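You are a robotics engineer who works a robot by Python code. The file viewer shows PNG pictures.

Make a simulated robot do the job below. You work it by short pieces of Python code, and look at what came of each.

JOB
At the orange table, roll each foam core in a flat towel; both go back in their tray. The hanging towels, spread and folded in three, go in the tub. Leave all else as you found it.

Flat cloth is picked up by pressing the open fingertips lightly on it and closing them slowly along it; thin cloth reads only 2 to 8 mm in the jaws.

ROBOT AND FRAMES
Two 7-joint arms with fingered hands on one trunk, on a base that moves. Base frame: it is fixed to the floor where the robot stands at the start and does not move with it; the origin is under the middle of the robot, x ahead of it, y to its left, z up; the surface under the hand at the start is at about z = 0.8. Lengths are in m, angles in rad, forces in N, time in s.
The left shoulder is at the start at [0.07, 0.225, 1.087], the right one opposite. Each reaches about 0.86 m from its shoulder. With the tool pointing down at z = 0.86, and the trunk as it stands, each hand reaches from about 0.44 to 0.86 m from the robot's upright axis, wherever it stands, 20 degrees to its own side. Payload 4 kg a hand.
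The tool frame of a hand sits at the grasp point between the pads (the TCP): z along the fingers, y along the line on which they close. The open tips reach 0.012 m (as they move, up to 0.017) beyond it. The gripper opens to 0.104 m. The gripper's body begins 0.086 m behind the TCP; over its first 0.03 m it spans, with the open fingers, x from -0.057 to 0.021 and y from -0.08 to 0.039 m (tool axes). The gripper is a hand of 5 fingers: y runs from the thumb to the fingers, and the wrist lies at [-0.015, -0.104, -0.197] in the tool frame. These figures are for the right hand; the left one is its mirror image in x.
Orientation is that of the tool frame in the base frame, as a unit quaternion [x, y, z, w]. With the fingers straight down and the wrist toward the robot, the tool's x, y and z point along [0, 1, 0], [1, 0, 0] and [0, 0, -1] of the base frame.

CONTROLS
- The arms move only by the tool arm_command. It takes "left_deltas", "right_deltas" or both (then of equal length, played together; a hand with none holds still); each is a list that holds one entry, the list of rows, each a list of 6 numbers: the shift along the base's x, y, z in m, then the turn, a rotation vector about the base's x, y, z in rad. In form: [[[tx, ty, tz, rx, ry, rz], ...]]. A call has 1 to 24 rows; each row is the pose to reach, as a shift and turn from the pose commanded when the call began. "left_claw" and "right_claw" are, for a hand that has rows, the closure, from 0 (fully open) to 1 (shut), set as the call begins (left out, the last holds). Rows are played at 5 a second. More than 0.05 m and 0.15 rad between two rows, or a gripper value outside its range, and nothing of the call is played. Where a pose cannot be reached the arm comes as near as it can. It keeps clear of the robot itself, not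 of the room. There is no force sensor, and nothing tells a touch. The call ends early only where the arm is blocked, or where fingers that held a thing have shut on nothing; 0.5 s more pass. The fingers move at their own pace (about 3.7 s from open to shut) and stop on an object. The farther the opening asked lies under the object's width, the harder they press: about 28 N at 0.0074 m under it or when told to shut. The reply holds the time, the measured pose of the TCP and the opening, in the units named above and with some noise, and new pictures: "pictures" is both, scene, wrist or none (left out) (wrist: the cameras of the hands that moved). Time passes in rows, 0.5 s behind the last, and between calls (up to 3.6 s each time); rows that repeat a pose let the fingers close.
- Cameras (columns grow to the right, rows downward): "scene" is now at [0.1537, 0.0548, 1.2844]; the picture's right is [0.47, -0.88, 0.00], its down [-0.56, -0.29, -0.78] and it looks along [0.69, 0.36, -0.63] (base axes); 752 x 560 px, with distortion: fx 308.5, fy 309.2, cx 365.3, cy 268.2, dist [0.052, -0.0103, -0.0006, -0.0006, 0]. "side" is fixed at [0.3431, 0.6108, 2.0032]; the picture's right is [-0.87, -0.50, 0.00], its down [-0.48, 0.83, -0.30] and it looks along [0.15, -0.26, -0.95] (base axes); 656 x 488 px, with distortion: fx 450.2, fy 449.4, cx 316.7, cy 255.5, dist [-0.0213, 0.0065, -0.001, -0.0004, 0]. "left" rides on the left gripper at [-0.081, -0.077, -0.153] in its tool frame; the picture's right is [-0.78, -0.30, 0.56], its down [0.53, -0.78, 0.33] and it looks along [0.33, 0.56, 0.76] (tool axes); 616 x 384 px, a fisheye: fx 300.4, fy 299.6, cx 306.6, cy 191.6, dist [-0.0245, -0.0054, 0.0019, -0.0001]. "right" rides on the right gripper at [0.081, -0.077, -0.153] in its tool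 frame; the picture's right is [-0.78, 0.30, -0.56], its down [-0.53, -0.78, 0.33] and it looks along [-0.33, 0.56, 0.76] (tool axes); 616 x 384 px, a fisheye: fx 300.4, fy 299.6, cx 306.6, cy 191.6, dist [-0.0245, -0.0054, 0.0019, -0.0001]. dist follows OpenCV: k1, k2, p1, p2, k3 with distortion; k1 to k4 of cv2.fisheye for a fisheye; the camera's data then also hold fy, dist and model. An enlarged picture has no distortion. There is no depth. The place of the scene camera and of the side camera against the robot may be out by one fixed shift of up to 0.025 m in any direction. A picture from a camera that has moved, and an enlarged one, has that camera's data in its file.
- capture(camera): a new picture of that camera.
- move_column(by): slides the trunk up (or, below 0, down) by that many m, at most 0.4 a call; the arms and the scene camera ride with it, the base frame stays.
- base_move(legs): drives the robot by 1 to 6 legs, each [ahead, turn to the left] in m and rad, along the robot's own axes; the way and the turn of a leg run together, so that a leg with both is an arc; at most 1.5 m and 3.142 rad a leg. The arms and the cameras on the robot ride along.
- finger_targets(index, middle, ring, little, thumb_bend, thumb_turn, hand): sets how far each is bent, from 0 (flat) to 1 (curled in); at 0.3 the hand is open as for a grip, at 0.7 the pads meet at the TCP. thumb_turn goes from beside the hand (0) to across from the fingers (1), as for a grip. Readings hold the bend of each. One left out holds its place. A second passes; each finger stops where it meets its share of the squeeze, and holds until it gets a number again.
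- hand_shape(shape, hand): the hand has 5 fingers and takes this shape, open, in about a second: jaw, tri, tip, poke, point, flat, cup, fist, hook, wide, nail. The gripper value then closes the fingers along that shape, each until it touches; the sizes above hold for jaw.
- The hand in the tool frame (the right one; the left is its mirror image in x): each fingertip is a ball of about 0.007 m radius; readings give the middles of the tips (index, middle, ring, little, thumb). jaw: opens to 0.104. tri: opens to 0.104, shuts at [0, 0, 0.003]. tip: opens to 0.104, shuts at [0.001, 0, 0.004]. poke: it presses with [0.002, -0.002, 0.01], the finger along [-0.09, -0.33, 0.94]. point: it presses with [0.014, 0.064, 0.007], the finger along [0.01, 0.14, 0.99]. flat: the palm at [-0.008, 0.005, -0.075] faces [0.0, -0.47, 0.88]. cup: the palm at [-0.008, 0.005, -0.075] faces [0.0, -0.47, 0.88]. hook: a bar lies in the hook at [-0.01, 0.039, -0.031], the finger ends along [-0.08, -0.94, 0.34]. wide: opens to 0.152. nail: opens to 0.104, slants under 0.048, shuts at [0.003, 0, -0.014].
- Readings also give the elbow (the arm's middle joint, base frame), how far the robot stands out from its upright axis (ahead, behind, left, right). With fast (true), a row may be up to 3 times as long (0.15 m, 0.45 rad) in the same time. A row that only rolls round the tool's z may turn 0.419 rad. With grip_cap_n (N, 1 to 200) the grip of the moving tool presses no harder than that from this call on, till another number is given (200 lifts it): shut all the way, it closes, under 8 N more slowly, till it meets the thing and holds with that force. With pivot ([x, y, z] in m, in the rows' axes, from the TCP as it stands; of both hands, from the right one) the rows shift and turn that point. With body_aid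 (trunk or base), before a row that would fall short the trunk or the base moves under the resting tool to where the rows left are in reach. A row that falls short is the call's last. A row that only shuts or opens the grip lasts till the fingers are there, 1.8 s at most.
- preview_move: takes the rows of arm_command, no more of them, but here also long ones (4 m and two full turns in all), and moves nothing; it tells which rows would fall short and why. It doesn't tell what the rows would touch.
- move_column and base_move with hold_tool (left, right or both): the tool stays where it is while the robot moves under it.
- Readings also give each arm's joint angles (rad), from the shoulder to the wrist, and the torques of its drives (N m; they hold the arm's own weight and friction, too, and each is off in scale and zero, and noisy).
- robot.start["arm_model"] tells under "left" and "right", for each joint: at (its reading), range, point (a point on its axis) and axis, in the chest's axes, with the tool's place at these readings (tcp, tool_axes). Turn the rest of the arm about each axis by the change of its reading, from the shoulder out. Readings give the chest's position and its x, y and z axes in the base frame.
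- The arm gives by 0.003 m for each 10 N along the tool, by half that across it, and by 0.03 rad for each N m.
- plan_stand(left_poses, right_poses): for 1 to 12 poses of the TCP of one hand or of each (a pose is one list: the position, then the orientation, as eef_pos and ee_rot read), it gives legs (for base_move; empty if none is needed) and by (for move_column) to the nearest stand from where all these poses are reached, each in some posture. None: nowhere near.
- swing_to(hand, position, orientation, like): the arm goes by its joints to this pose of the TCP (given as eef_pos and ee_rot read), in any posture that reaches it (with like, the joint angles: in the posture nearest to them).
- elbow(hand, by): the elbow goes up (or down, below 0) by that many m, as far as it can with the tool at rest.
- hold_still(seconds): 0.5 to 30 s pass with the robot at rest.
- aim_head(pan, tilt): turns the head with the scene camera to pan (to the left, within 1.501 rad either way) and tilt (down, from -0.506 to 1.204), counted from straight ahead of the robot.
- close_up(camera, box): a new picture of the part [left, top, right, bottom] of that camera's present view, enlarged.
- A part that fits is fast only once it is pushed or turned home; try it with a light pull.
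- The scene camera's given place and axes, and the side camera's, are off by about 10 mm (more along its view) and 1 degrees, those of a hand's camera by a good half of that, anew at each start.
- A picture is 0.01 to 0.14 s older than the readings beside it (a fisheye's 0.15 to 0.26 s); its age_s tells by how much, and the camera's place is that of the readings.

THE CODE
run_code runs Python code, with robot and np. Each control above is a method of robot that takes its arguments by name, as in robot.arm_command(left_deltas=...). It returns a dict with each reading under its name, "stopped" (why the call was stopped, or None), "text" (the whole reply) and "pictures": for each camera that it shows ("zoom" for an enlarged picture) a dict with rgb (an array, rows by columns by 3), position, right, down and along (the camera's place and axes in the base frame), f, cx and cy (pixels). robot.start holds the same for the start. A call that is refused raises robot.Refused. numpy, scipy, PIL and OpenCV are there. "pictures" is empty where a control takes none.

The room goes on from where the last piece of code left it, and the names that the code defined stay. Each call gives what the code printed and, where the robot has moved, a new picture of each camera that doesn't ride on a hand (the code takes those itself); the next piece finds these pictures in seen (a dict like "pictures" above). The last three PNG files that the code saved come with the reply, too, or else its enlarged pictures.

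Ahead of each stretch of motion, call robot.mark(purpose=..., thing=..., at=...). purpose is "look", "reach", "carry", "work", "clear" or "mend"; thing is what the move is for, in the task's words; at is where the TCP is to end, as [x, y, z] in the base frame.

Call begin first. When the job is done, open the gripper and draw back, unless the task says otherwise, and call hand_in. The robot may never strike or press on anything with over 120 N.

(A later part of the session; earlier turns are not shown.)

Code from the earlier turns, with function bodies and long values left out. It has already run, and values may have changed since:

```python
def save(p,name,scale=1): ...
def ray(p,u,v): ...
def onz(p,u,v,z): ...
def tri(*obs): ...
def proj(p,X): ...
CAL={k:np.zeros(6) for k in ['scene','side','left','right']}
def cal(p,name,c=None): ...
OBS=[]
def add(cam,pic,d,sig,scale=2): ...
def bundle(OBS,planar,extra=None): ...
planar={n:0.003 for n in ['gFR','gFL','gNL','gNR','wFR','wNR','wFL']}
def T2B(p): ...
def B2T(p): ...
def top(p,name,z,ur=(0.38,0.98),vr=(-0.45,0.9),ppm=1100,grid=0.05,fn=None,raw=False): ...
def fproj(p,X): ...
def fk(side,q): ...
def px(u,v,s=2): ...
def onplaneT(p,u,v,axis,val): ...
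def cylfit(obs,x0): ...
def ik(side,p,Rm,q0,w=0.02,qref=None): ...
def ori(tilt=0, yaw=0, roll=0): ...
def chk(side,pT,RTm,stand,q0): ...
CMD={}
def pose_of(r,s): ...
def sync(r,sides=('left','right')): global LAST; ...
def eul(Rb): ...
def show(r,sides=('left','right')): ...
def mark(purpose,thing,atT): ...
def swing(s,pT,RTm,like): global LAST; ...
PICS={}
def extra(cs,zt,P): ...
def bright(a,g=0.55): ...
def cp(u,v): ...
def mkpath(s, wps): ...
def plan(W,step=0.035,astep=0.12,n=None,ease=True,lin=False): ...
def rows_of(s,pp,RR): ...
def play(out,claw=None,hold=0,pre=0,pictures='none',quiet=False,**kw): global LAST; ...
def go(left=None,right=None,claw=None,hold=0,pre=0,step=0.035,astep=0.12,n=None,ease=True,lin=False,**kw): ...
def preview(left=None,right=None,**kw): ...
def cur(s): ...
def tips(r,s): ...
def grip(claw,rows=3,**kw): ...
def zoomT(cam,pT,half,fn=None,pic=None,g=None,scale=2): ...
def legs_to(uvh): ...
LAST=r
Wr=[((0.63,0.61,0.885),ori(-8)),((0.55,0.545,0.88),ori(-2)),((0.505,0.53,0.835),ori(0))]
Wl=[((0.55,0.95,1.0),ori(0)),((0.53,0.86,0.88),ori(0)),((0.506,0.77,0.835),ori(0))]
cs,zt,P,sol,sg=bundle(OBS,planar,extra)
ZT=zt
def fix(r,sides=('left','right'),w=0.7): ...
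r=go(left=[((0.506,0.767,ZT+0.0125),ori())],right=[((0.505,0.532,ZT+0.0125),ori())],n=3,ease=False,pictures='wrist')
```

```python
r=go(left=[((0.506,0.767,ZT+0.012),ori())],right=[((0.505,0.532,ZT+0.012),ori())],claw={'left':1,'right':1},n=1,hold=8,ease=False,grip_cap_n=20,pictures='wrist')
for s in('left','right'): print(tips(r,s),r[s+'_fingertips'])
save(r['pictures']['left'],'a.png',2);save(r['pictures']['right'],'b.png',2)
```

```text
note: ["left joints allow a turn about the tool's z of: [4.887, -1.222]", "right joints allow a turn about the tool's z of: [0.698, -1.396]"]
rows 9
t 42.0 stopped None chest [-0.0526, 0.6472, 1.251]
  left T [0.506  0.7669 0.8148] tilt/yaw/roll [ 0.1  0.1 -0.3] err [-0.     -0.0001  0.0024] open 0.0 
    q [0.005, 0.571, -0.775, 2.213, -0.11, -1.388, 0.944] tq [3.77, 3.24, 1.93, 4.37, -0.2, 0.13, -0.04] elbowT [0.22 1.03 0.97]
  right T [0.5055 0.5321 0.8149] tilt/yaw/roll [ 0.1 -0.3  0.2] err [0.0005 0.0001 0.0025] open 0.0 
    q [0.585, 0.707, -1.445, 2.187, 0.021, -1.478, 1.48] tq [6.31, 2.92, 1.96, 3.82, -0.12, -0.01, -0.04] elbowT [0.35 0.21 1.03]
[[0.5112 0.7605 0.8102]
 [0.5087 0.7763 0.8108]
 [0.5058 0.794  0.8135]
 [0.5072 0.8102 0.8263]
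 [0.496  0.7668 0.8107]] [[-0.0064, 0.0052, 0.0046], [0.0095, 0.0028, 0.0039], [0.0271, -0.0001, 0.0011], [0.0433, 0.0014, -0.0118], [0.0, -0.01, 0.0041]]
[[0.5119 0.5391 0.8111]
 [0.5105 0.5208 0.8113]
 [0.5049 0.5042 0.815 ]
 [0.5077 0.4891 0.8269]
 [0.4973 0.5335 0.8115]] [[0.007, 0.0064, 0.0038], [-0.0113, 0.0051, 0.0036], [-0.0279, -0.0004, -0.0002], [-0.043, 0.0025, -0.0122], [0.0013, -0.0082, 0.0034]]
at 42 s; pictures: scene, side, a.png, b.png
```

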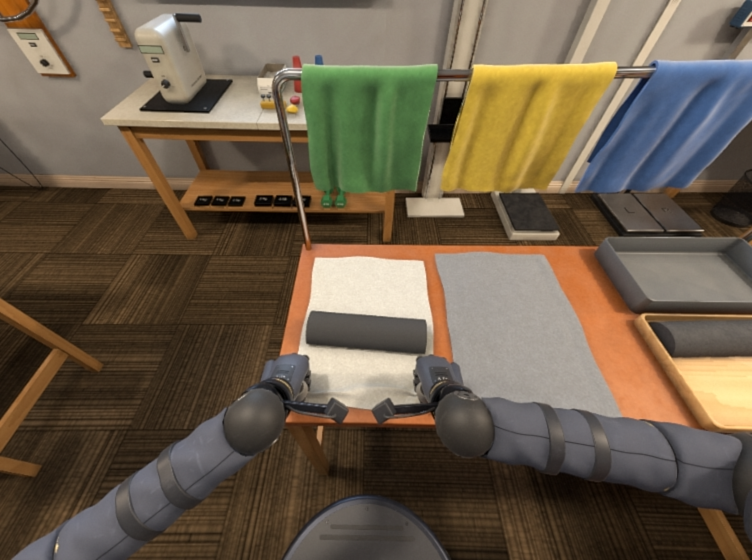

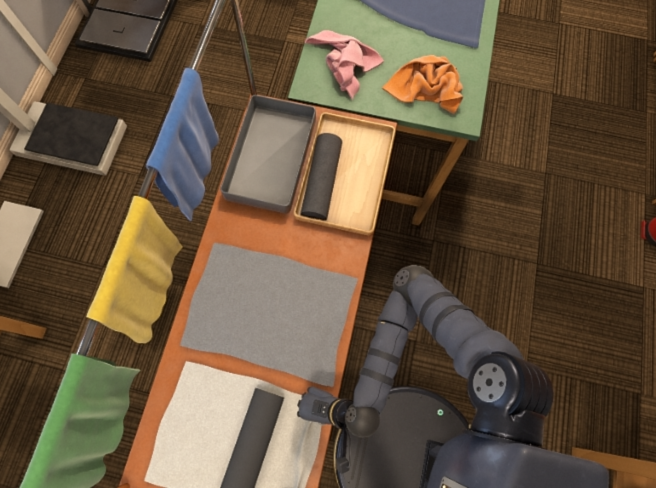

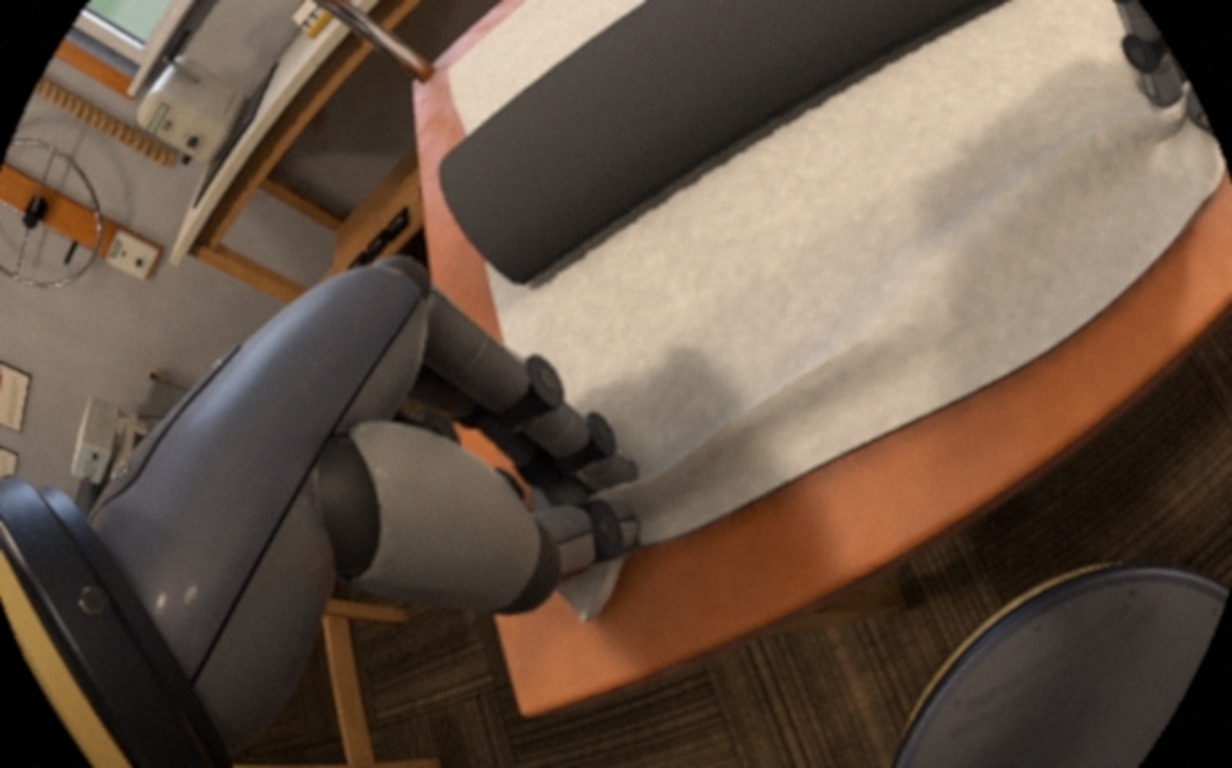

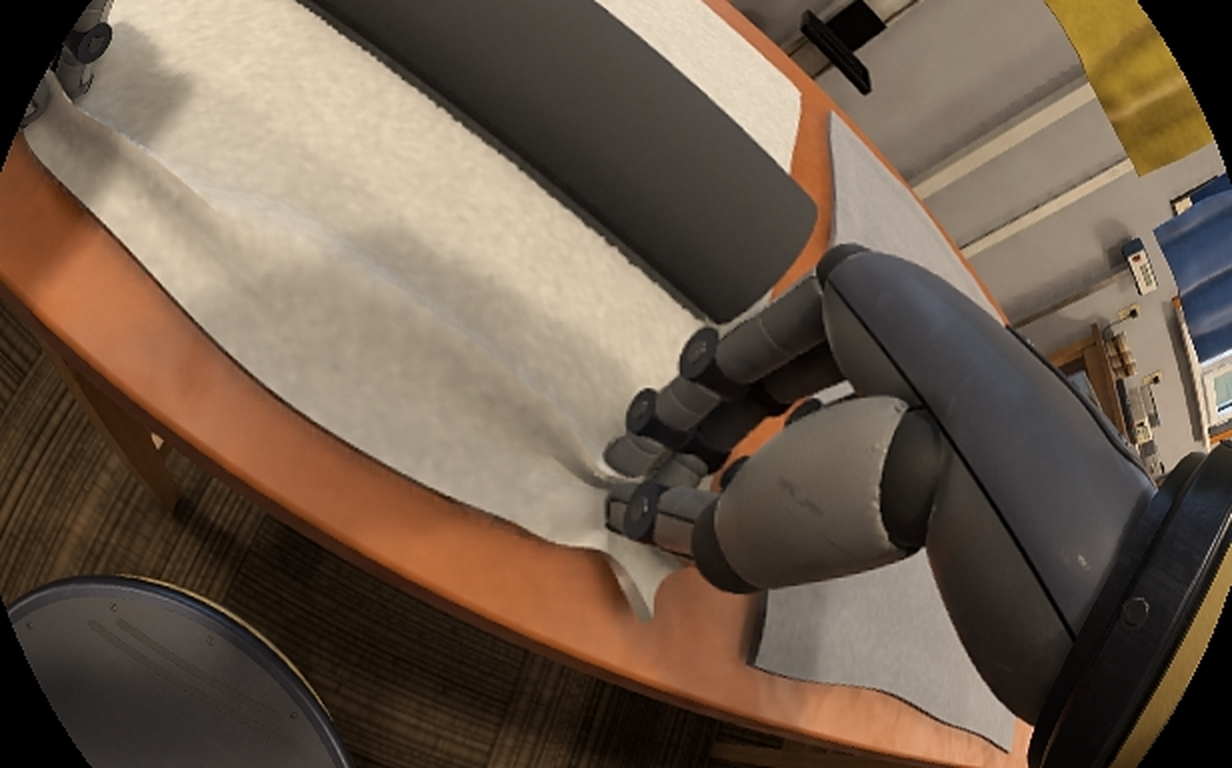

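```python
zoomT('right',(0.505,0.535,0.812),55,'a.png',scale=1.6)
zoomT('left',(0.505,0.765,0.812),55,'b.png',scale=1.6)
z=robot.close_up(camera='scene',box=[255,240,495,420])['pictures']['zoom']
top(z,'scene',ZT+0.004,ur=(0.42,0.95),vr=(0.42,0.86),ppm=1800,fn='c.png')
```

```text
at 42 s; pictures: a.png, b.png, c.png
```

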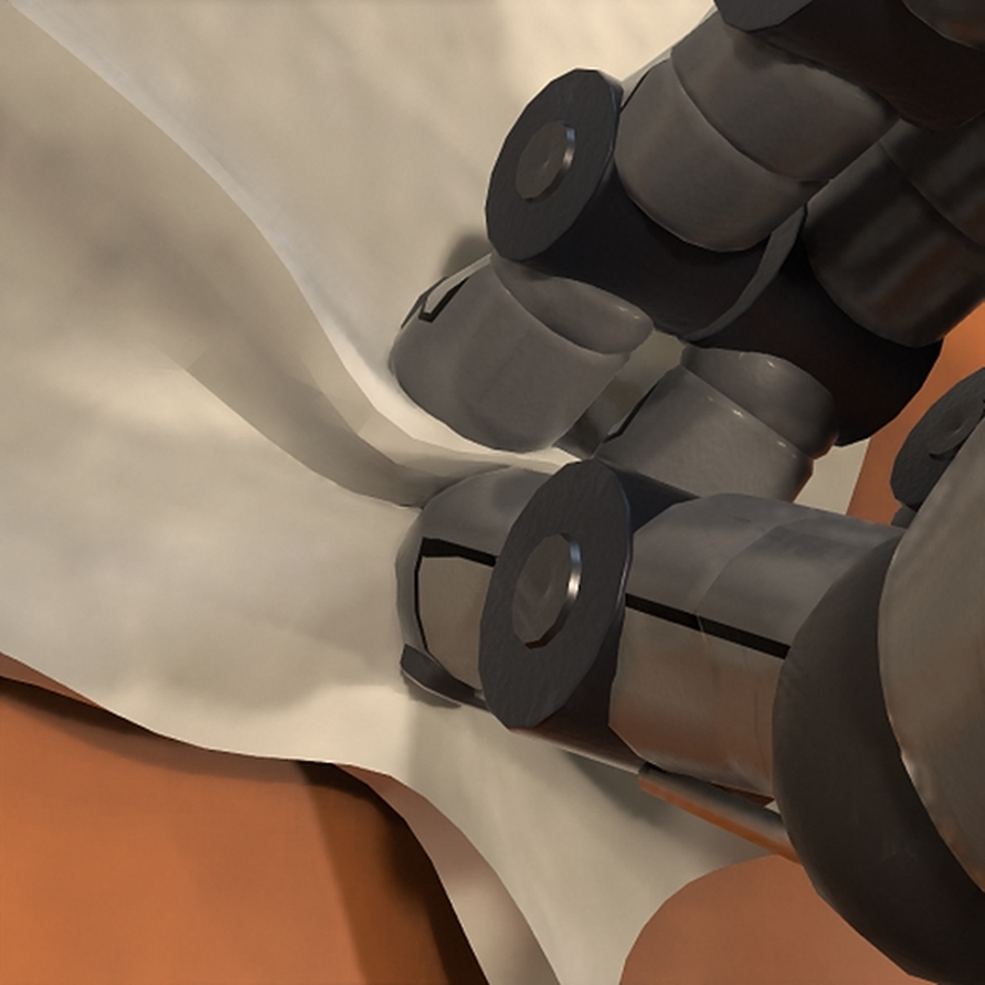

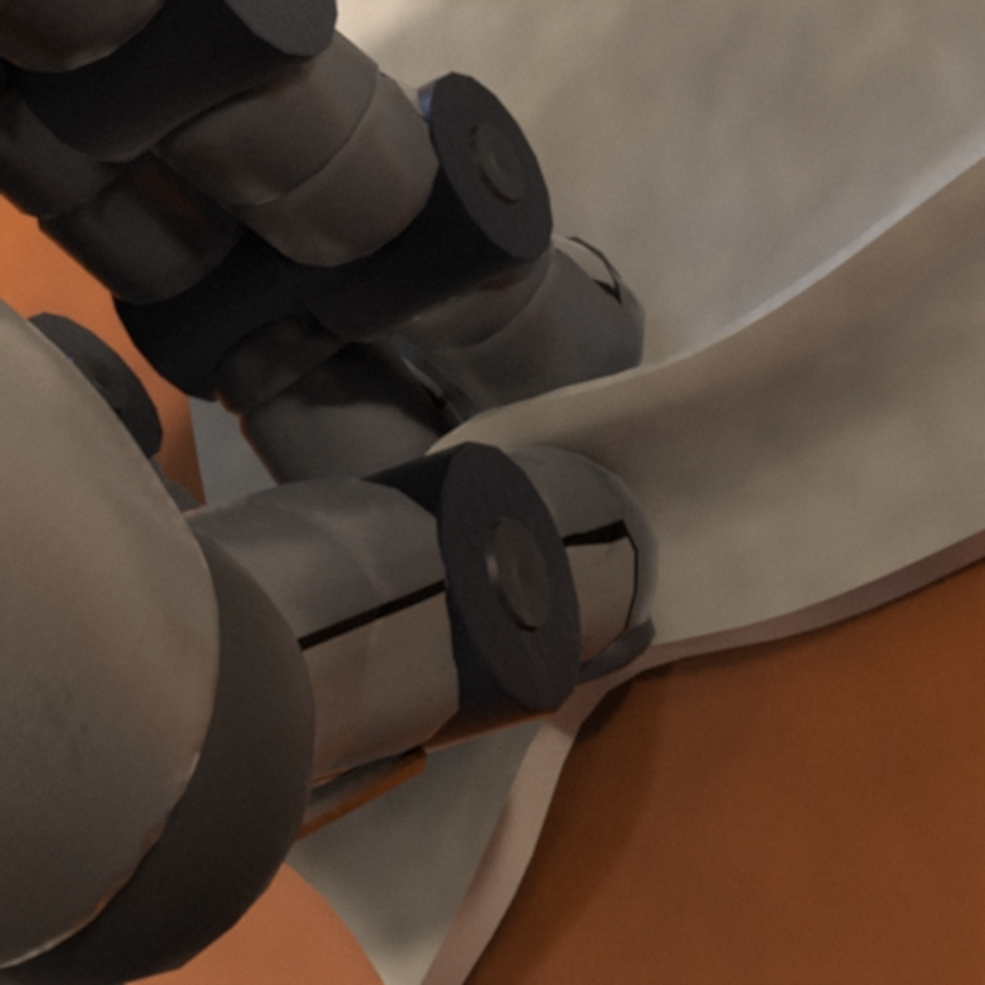

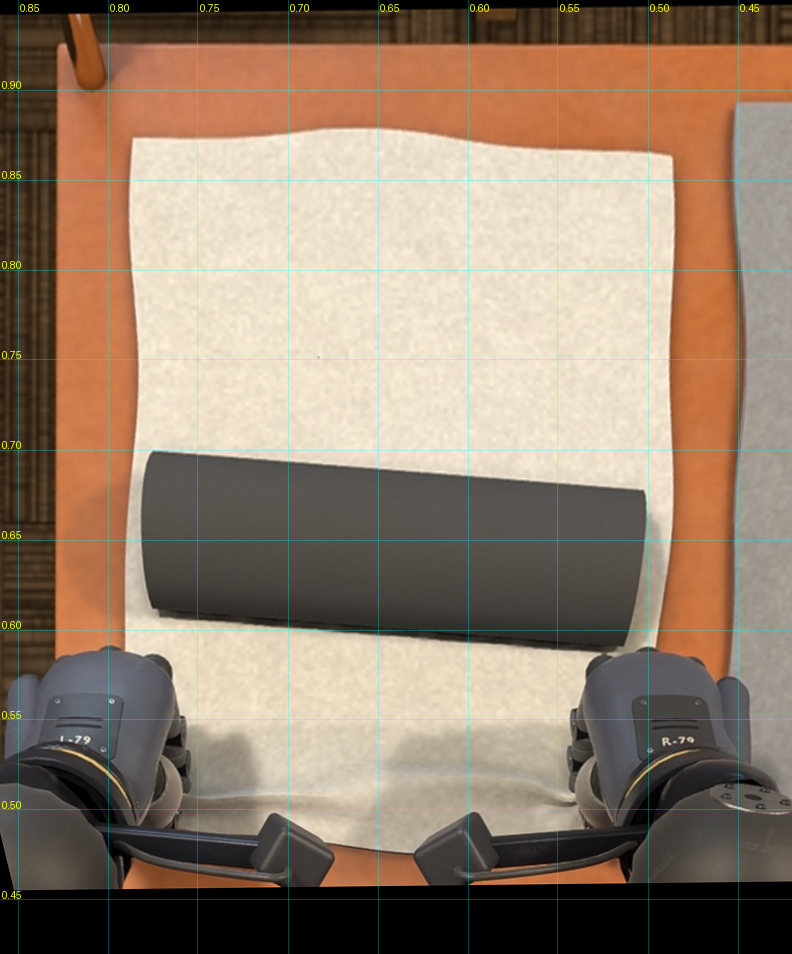

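```python
mark('work','near flap of the white towel over the core',(0.65,0.53,0.865))
Wl=[((0.511,0.767,0.838),ori(0)),((0.54,0.766,0.880),ori(-3)),((0.602,0.764,0.907),ori(-12))]
Wr=[((0.510,0.532,0.834),ori(0)),((0.534,0.531,0.869),ori(-3)),((0.585,0.528,0.892),ori(-12))]
r=preview(left=Wl,right=Wr)
if 'every row is in reach' in r['text']:
    r=go(left=Wl,right=Wr,step=0.02,pictures='wrist')
    save(r['pictures']['left'],'a.png',2);save(r['pictures']['right'],'b.png',2)
    save(robot.close_up(camera='scene',box=[255,240,495,420])['pictures']['zoom'],'c.png',1.5)
```

```text
every row is in reach
left fingertips at the last pose, as now bent (base frame): [[0.371, 0.897, 0.901], [0.365, 0.912, 0.903], [0.358, 0.927, 0.906], [0.358, 0.944, 0.918], [0.355, 0.898, 0.905]]
right fingertips at the last pose, as now bent (base frame): [[0.418, 0.678, 0.887], [0.422, 0.66, 0.887], [0.423, 0.643, 0.892], [0.431, 0.63, 0.904], [0.407, 0.668, 0.891]]
note: ["left joints allow a turn about the tool's z of: [3.84, -0.349]", "right joints allow a turn about the tool's z of: [1.745, -4.014]"]
rows 10
t 44.4 stopped None chest [-0.0517, 0.6476, 1.2507]
  left T [0.602  0.7636 0.9071] tilt/yaw/roll [-11.9  -0.   -0.2] err [ 0.     -0.0004  0.0001] open 0.0 
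    q [0.447, 0.396, -0.614, 2.028, 0.335, -1.784, 0.726] tq [11.72, 1.36, 3.87, 4.65, -0.46, 0.3, -0.07] elbowT [0.35 0.98 0.98]
  right T [0.5858 0.5279 0.8923] tilt/yaw/roll [-11.9  -0.4   0.2] err [ 0.0008 -0.0001  0.0003] open 0.0 
    q [0.843, 0.651, -1.208, 2.042, 0.604, -1.564, 1.223] tq [12.0, 1.97, 5.48, 3.52, -0.47, -0.14, -0.12] elbowT [0.41 0.23 1.07]
at 45 s; pictures: scene, side, a.png, b.png, c.png
```

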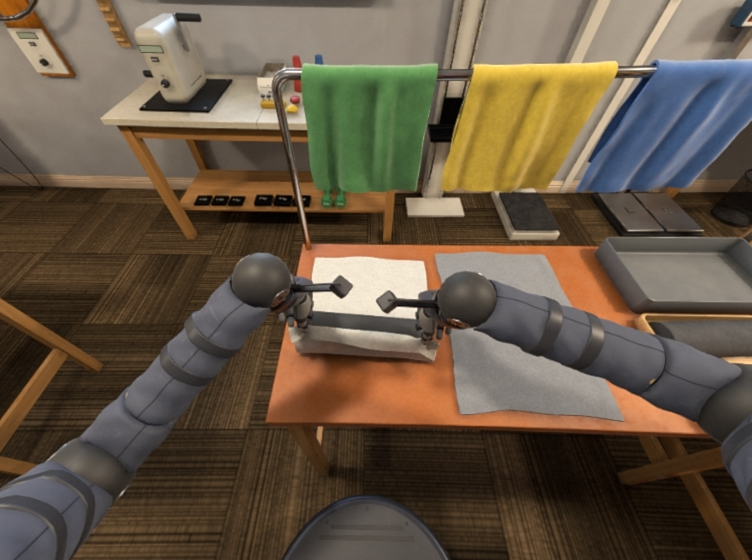

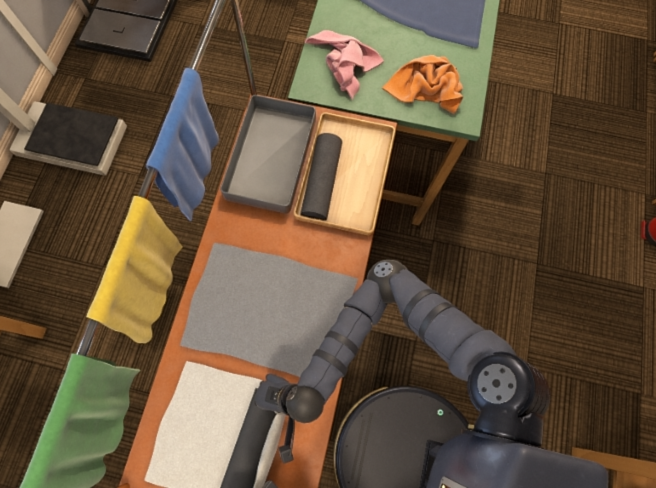

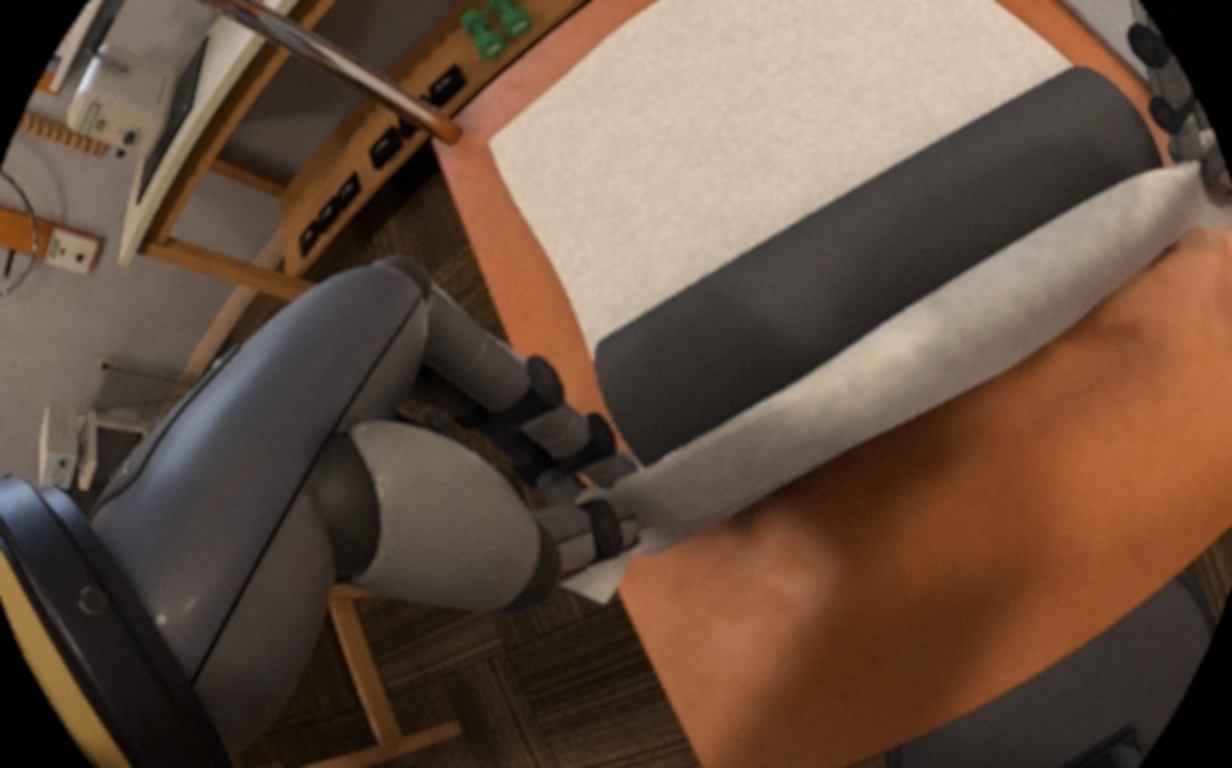

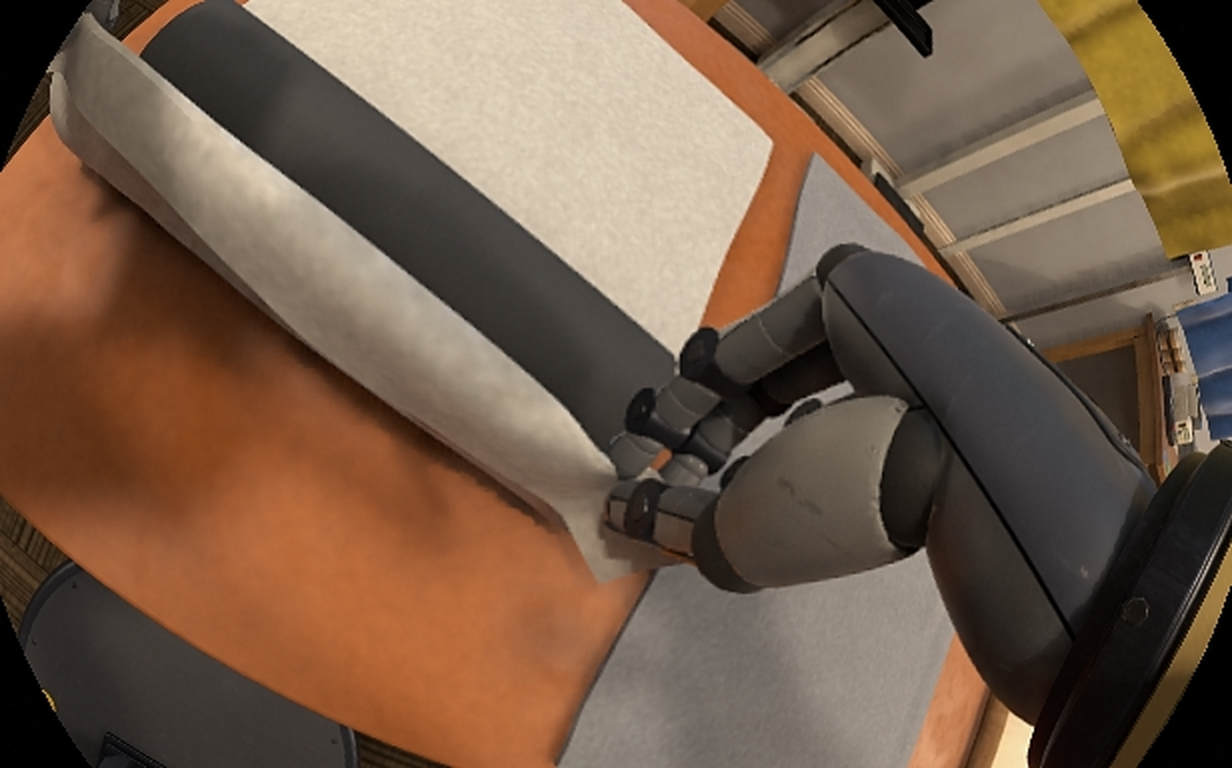

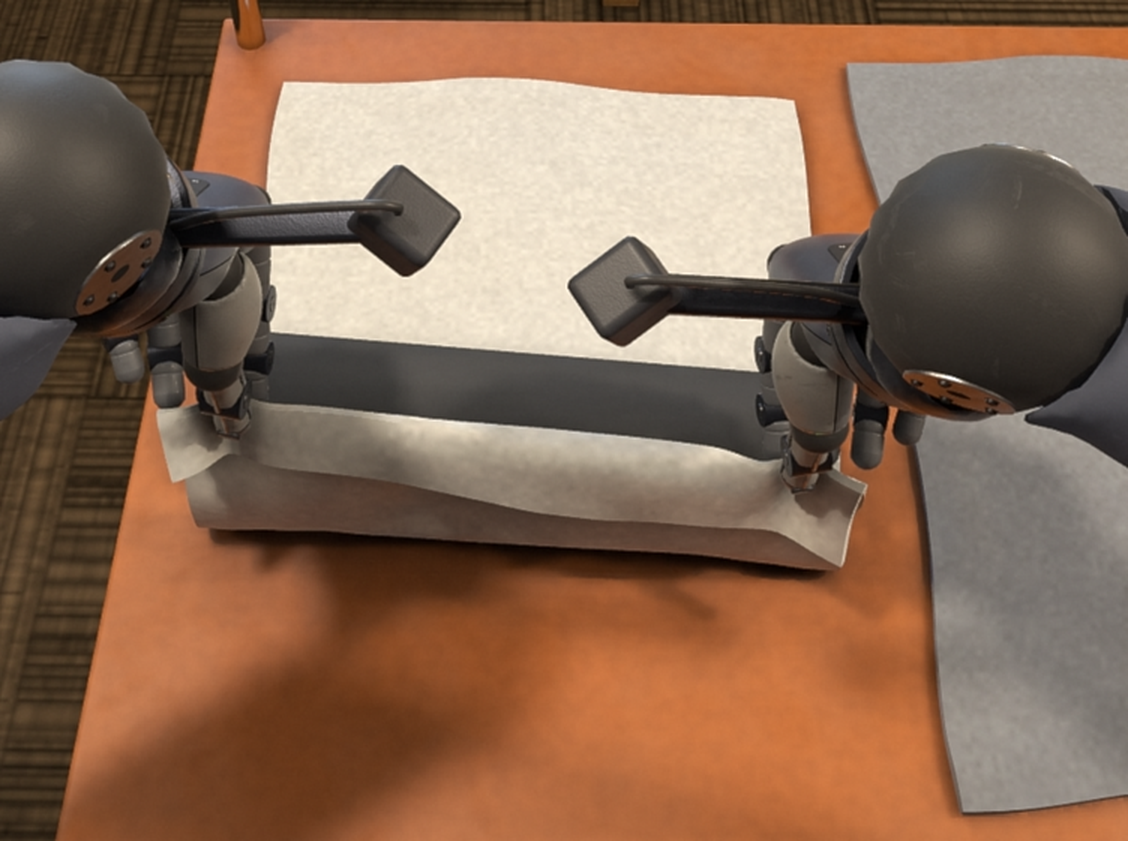

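```python
Wl=[((0.655,0.762,0.897),ori(-24)),((0.690,0.760,0.860),ori(-35))]
Wr=[((0.628,0.525,0.888),ori(-24)),((0.660,0.523,0.865),ori(-35))]
r=preview(left=Wl,right=Wr)
if 'every row is in reach' in r['text']:
    r=go(left=Wl,right=Wr,step=0.02,astep=0.09,pictures='wrist')
    save(r['pictures']['left'],'a.png',2);save(r['pictures']['right'],'b.png',2)
    save(robot.close_up(camera='scene',box=[255,240,495,420])['pictures']['zoom'],'c.png',1.5)
```

```text
every row is in reach
left fingertips at the last pose, as now bent (base frame): [[0.454, 0.917, 0.853], [0.448, 0.933, 0.855], [0.442, 0.947, 0.86], [0.447, 0.966, 0.869], [0.441, 0.919, 0.863]]
right fingertips at the last pose, as now bent (base frame): [[0.489, 0.694, 0.859], [0.493, 0.676, 0.86], [0.496, 0.659, 0.865], [0.509, 0.647, 0.874], [0.48, 0.685, 0.867]]
note: ["left joints allow a turn about the tool's z of: [1.222, -1.222]", "right joints allow a turn about the tool's z of: [1.571, -1.571]"]
rows 8
t 46.6 stopped None chest [-0.0521, 0.6474, 1.2515]
  left T [0.6891 0.7599 0.8604] tilt/yaw/roll [-35.1  -0.2   0.1] err [-0.0009 -0.0001  0.0004] open 0.0 
    q [0.805, 0.211, -0.67, 1.199, 0.593, -1.74, 0.517] tq [16.99, 0.86, 3.78, 4.69, -0.43, -0.13, -0.11] elbowT [0.45 0.92 1.04]
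  right T [0.6602 0.5236 0.8662] tilt/yaw/roll [-34.9  -0.5  -0. ] err [0.0002 0.0006 0.0012] open 0.0 
    q [0.997, 0.421, -1.159, 1.358, 1.005, -1.571, 0.827] tq [15.61, 1.94, 4.41, 2.67, -0.52, -0.3, -0.15] elbowT [0.46 0.29 1.09]
at 47 s; pictures: scene, side, a.png, b.png, c.png
```

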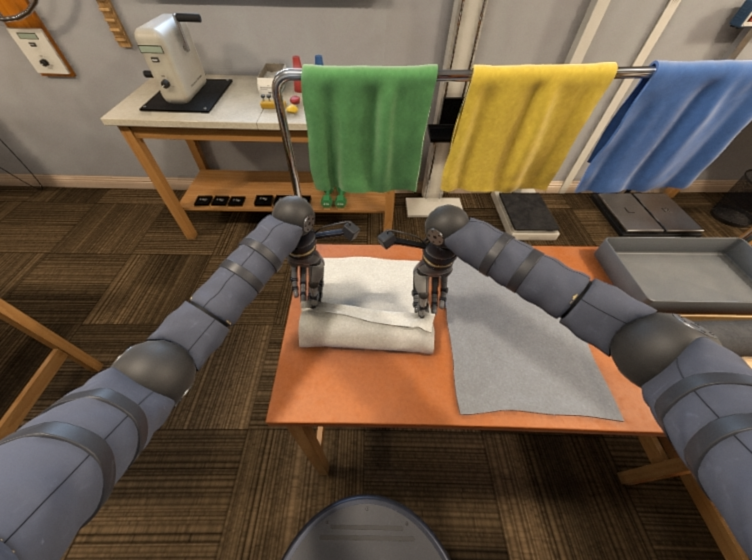

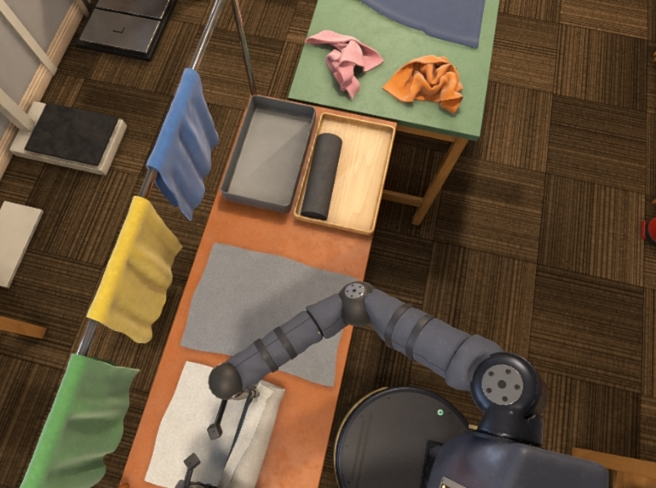

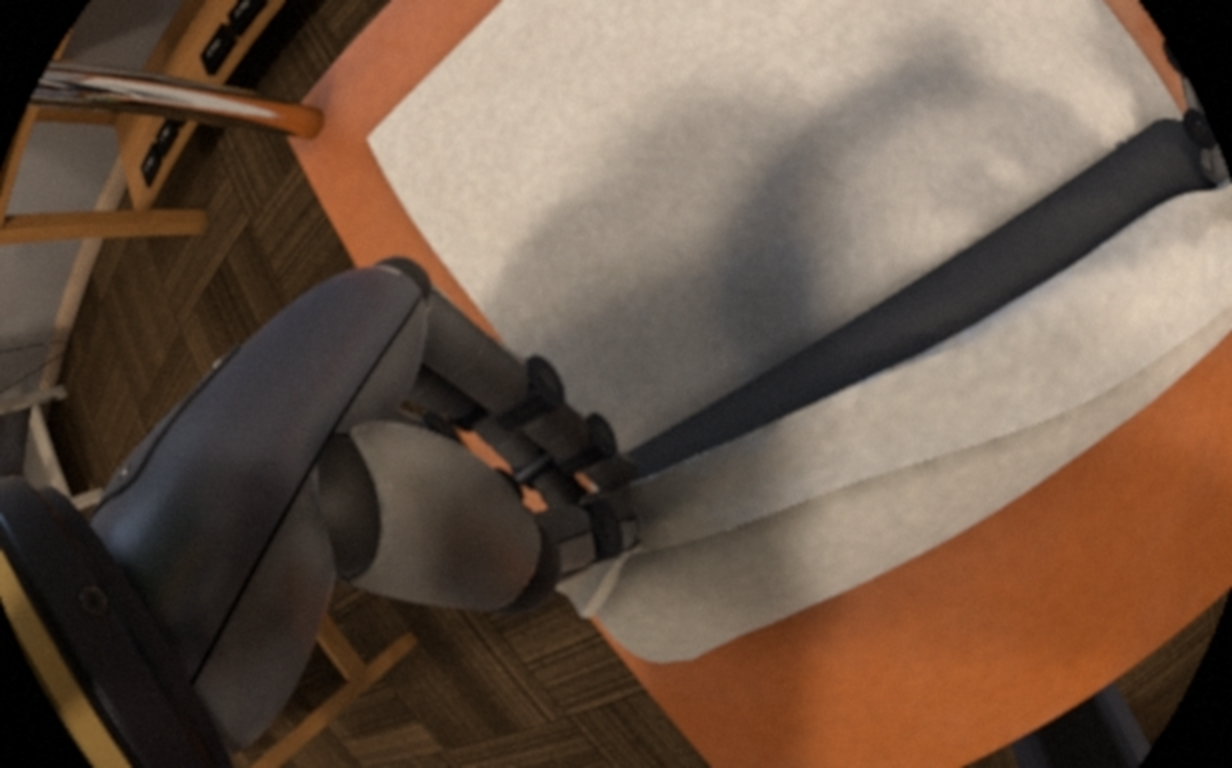

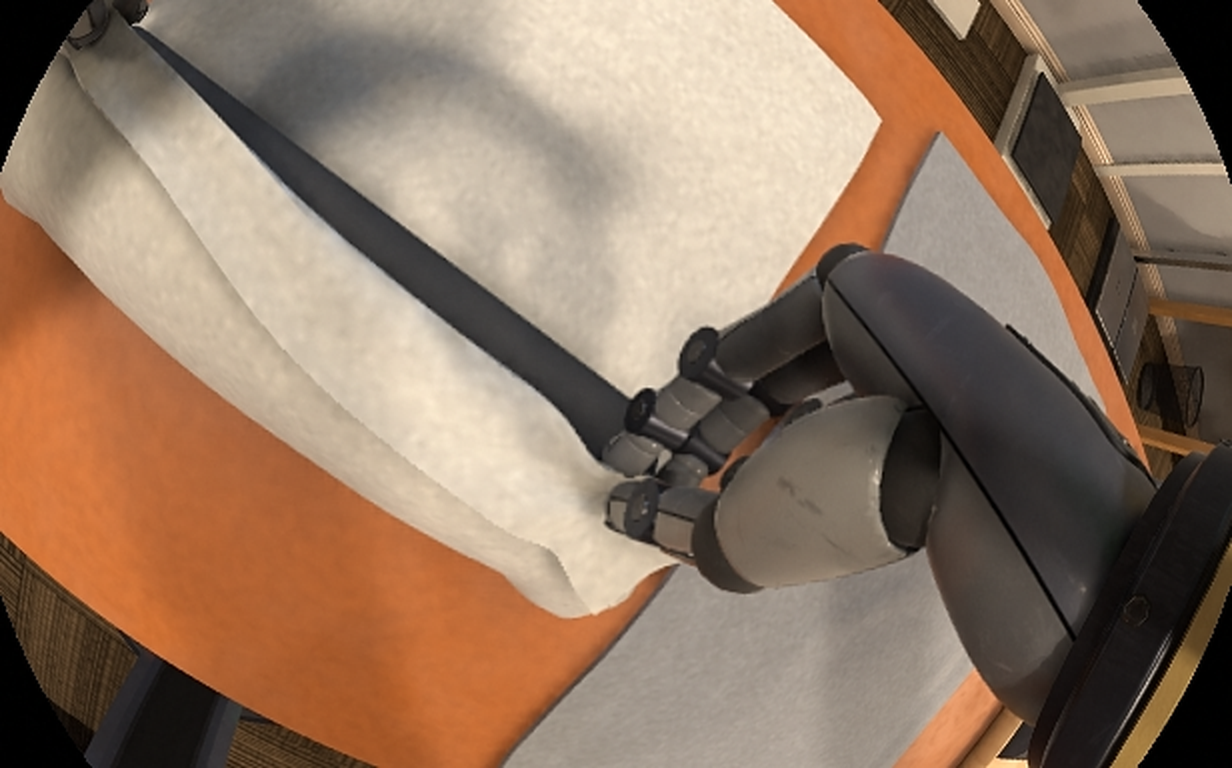

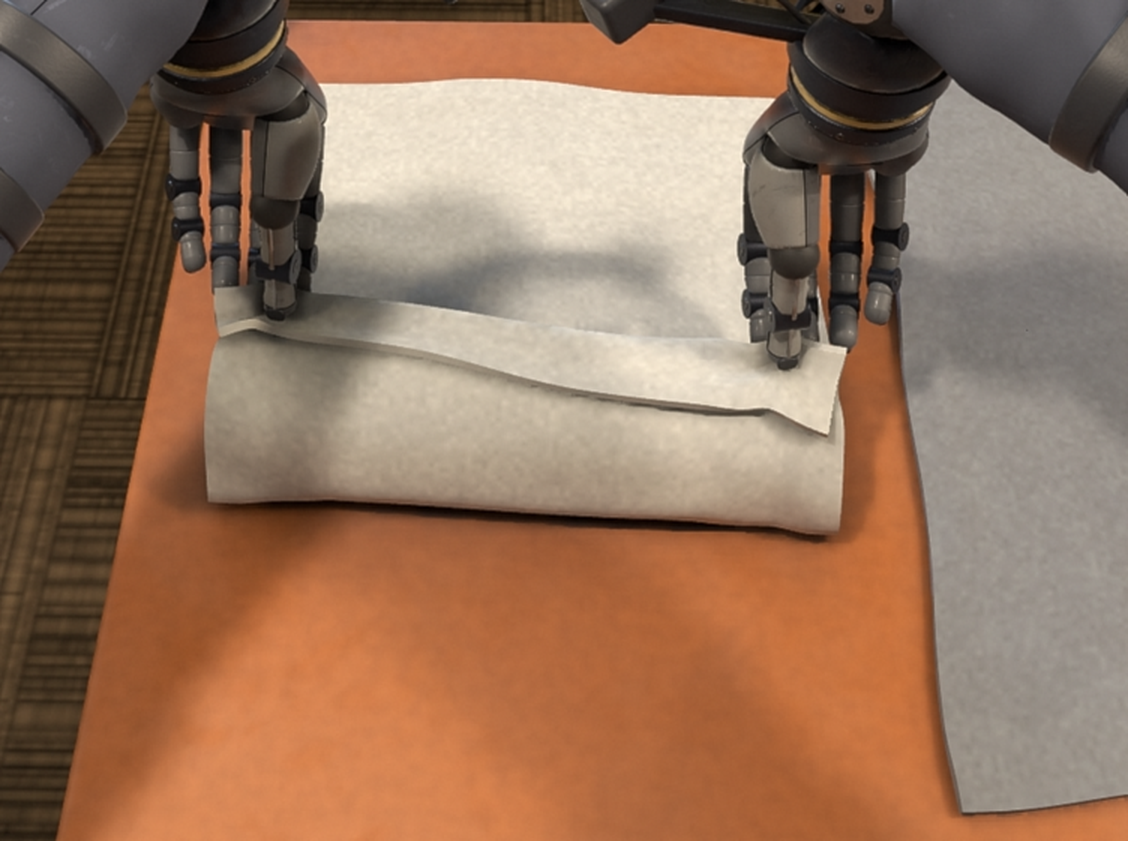

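```python
mark('clear','near flap of the white towel',(0.72,0.52,0.92))
Wl=[((0.705,0.760,0.862),ori(-35)),((0.735,0.760,0.885),ori(-28)),((0.77,0.758,0.90),ori(-15))]
Wr=[((0.675,0.523,0.866),ori(-35)),((0.71,0.522,0.888),ori(-28)),((0.76,0.52,0.90),ori(-15))]
r=preview(left=Wl,right=Wr)
if 'every row is in reach' in r['text']:
    r=go(left=Wl,right=Wr,claw={'left':0.65,'right':0.65},pre=4,step=0.02,astep=0.09,pictures='wrist')
    save(r['pictures']['left'],'a.png',2);save(r['pictures']['right'],'b.png',2)
    save(robot.close_up(camera='scene',box=[255,240,495,420])['pictures']['zoom'],'c.png',1.5)
```

```text
every row is in reach
left fingertips at the last pose, as now bent (base frame): [[0.534, 0.937, 0.894], [0.528, 0.953, 0.896], [0.52, 0.968, 0.899], [0.521, 0.985, 0.911], [0.518, 0.939, 0.899]]
right fingertips at the last pose, as now bent (base frame): [[0.587, 0.719, 0.895], [0.591, 0.701, 0.895], [0.593, 0.684, 0.9], [0.602, 0.671, 0.911], [0.577, 0.709, 0.9]]
note: ["left joints allow a turn about the tool's z of: [1.396, -1.222]", "right joints allow a turn about the tool's z of: [1.396, -1.396]"]
rows 12
t 50.3 stopped None chest [-0.0516, 0.6475, 1.2507]
  left T [0.7704 0.7583 0.9005] tilt/yaw/roll [-14.9   0.1  -0.1] err [0.0004 0.0003 0.0005] open 0.0366 
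    q [0.885, 0.255, -0.74, 1.244, 0.51, -1.491, 0.572] tq [17.44, 0.24, 4.37, 5.38, -0.17, 0.45, -0.02] elbowT [0.46 0.93 1.06]
  right T [0.7605 0.5201 0.9003] tilt/yaw/roll [-15.   -0.2   0. ] err [0.0005 0.0001 0.0003] open 0.0378 
    q [1.072, 0.398, -1.148, 1.29, 0.799, -1.36, 0.803] tq [16.47, 0.78, 5.13, 3.7, -0.41, 0.27, 0.02] elbowT [0.48 0.3  1.11]
at 50 s; pictures: scene, side, a.png, b.png, c.png
```

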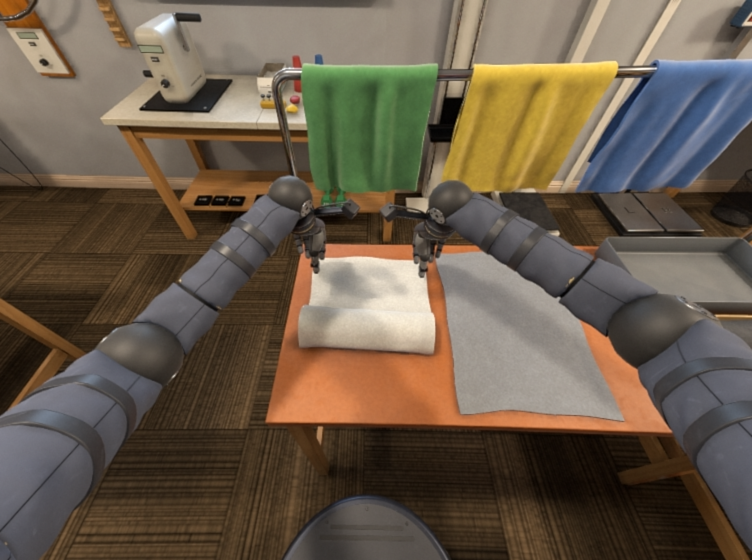

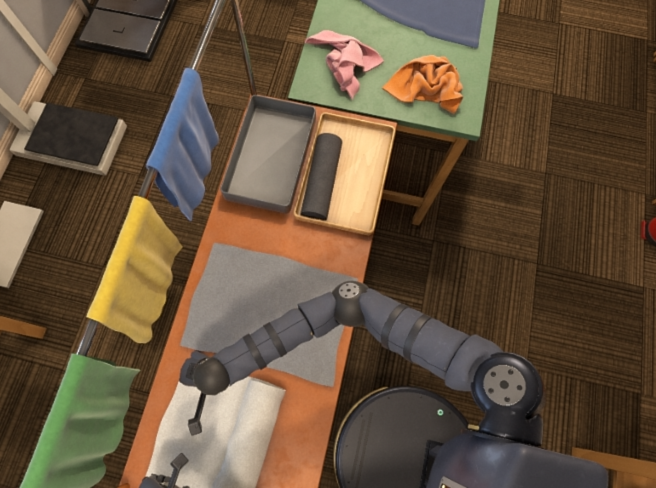

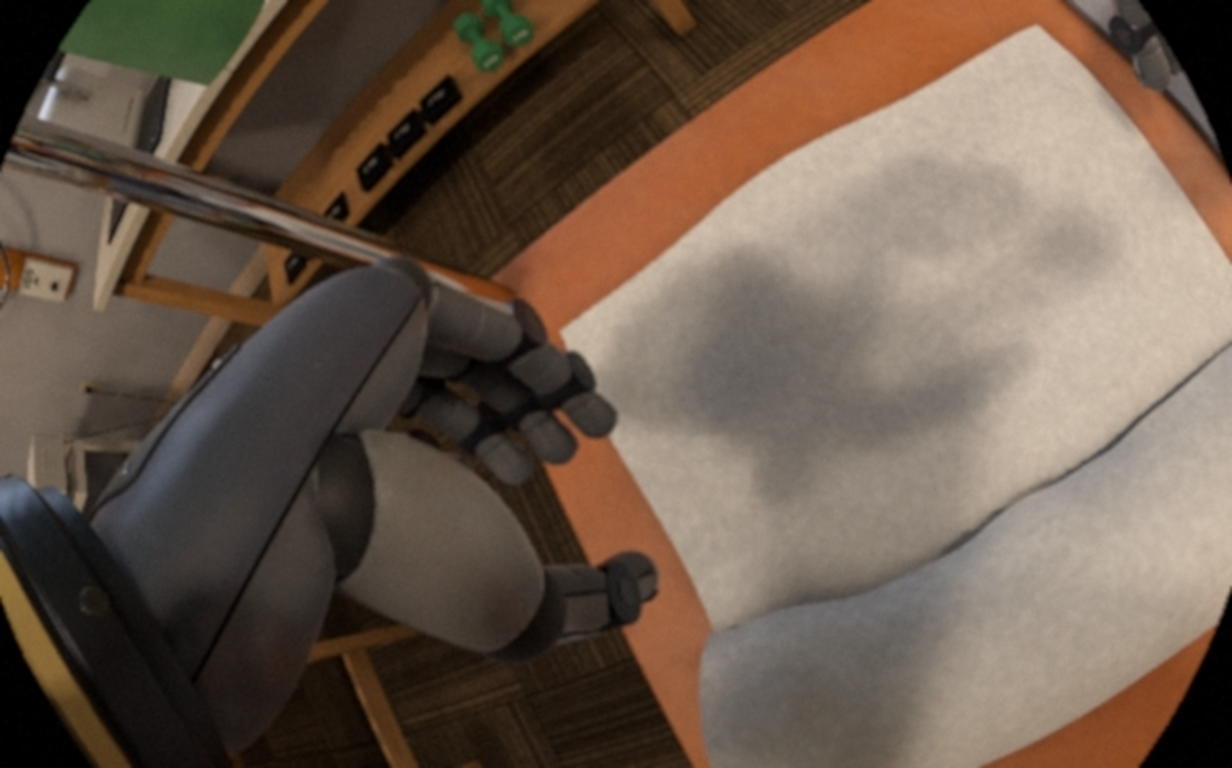

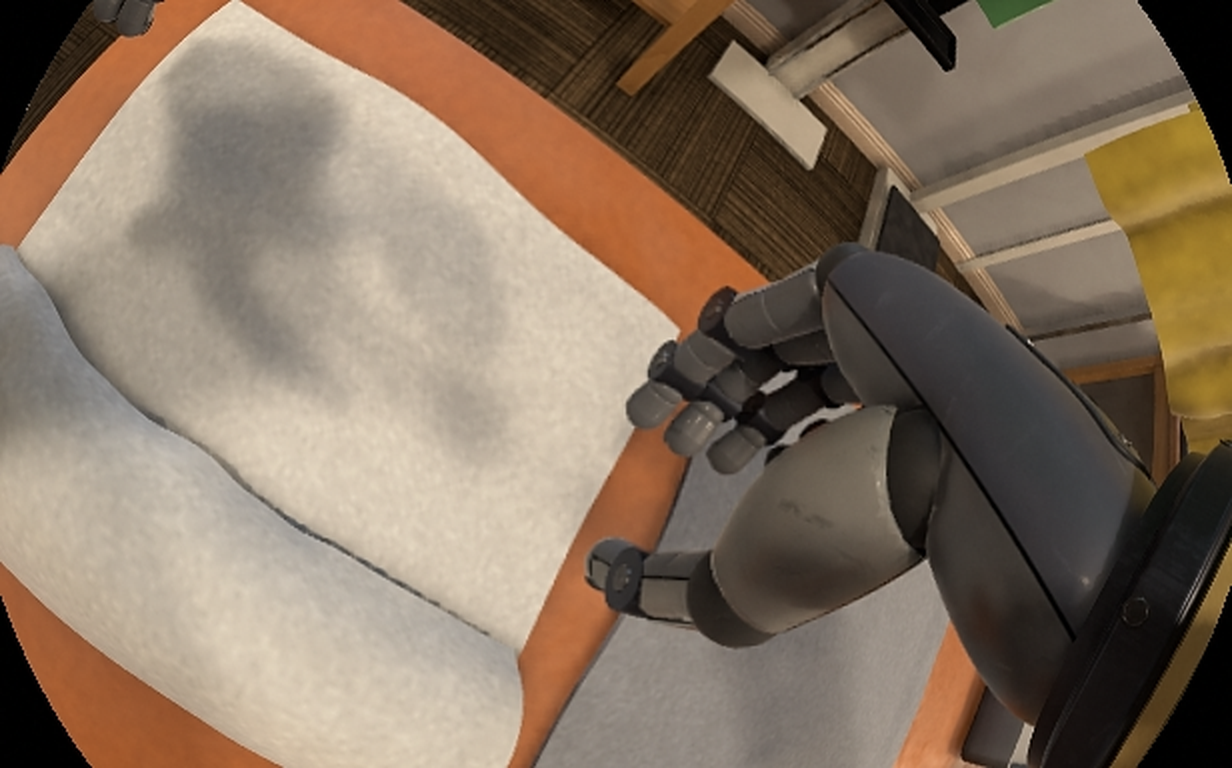

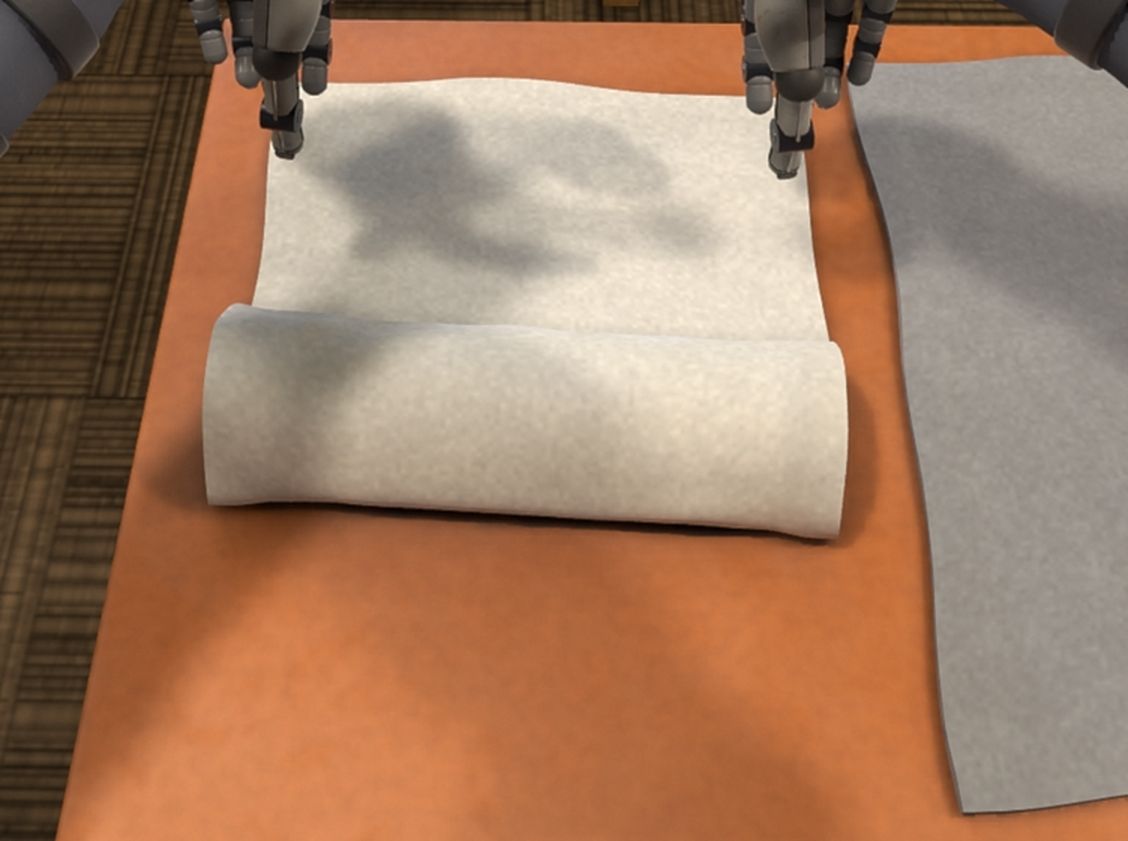

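```python
rr=cal(LAST['pictures']['right'],'right');ll=cal(LAST['pictures']['left'],'left')
print('far edge R',[B2T(onz(rr,*px(*uv),ZT+.0035))[:2] for uv in [(680,331),(600,268),(520,196),(238,1)]])
print('far edge L',[B2T(onz(ll,*px(*uv),ZT+.0035))[:2] for uv in [(560,330),(640,272),(720,205),(1036,25)]])
print('inner flap end',[B2T(onz(rr,*px(*uv),ZT+.006))[:2] for uv in [(520,655),(400,583),(270,505),(160,422),(70,335)]],[B2T(onz(ll,*px(*uv),ZT+.006))[:2] for uv in [(712,630),(850,596),(950,548),(1110,445)]])
mark('reach','far edge of the white towel',(0.835,0.52,0.813))
Wl=[((0.825,0.748,0.865),ori(-4)),((0.842,0.745,0.828),ori(0)),((0.842,0.745,ZT+0.0125),ori(0))]
Wr=[((0.817,0.518,0.865),ori(-4)),((0.835,0.517,0.828),ori(0)),((0.835,0.517,ZT+0.0125),ori(0))]
r=preview(left=Wl,right=Wr)
```

```text
far edge R [array([0.8636, 0.4857]), array([0.8646, 0.5391]), array([0.8706, 0.5915]), array([0.874 , 0.7824])]
far edge L [array([0.8761, 0.7857]), array([0.8752, 0.7343]), array([0.8791, 0.6839]), array([0.8647, 0.4857])]
inner flap end [array([0.6859, 0.4865]), array([0.692 , 0.5494]), array([0.693 , 0.6116]), array([0.6952, 0.6692]), array([0.6994, 0.7283])] [array([0.7118, 0.7841]), array([0.6985, 0.7224]), array([0.6953, 0.6767]), array([0.6924, 0.5954])]
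every row is in reach
left fingertips at the last pose, as now bent (base frame): [[0.628, 0.951, 0.809], [0.623, 0.968, 0.809], [0.619, 0.983, 0.813], [0.616, 0.999, 0.825], [0.575, 0.942, 0.81]]
right fingertips at the last pose, as now bent (base frame): [[0.681, 0.741, 0.809], [0.686, 0.725, 0.81], [0.691, 0.709, 0.813], [0.697, 0.696, 0.825], [0.633, 0.721, 0.81]]
at 50 s; pictures: scene, side
```

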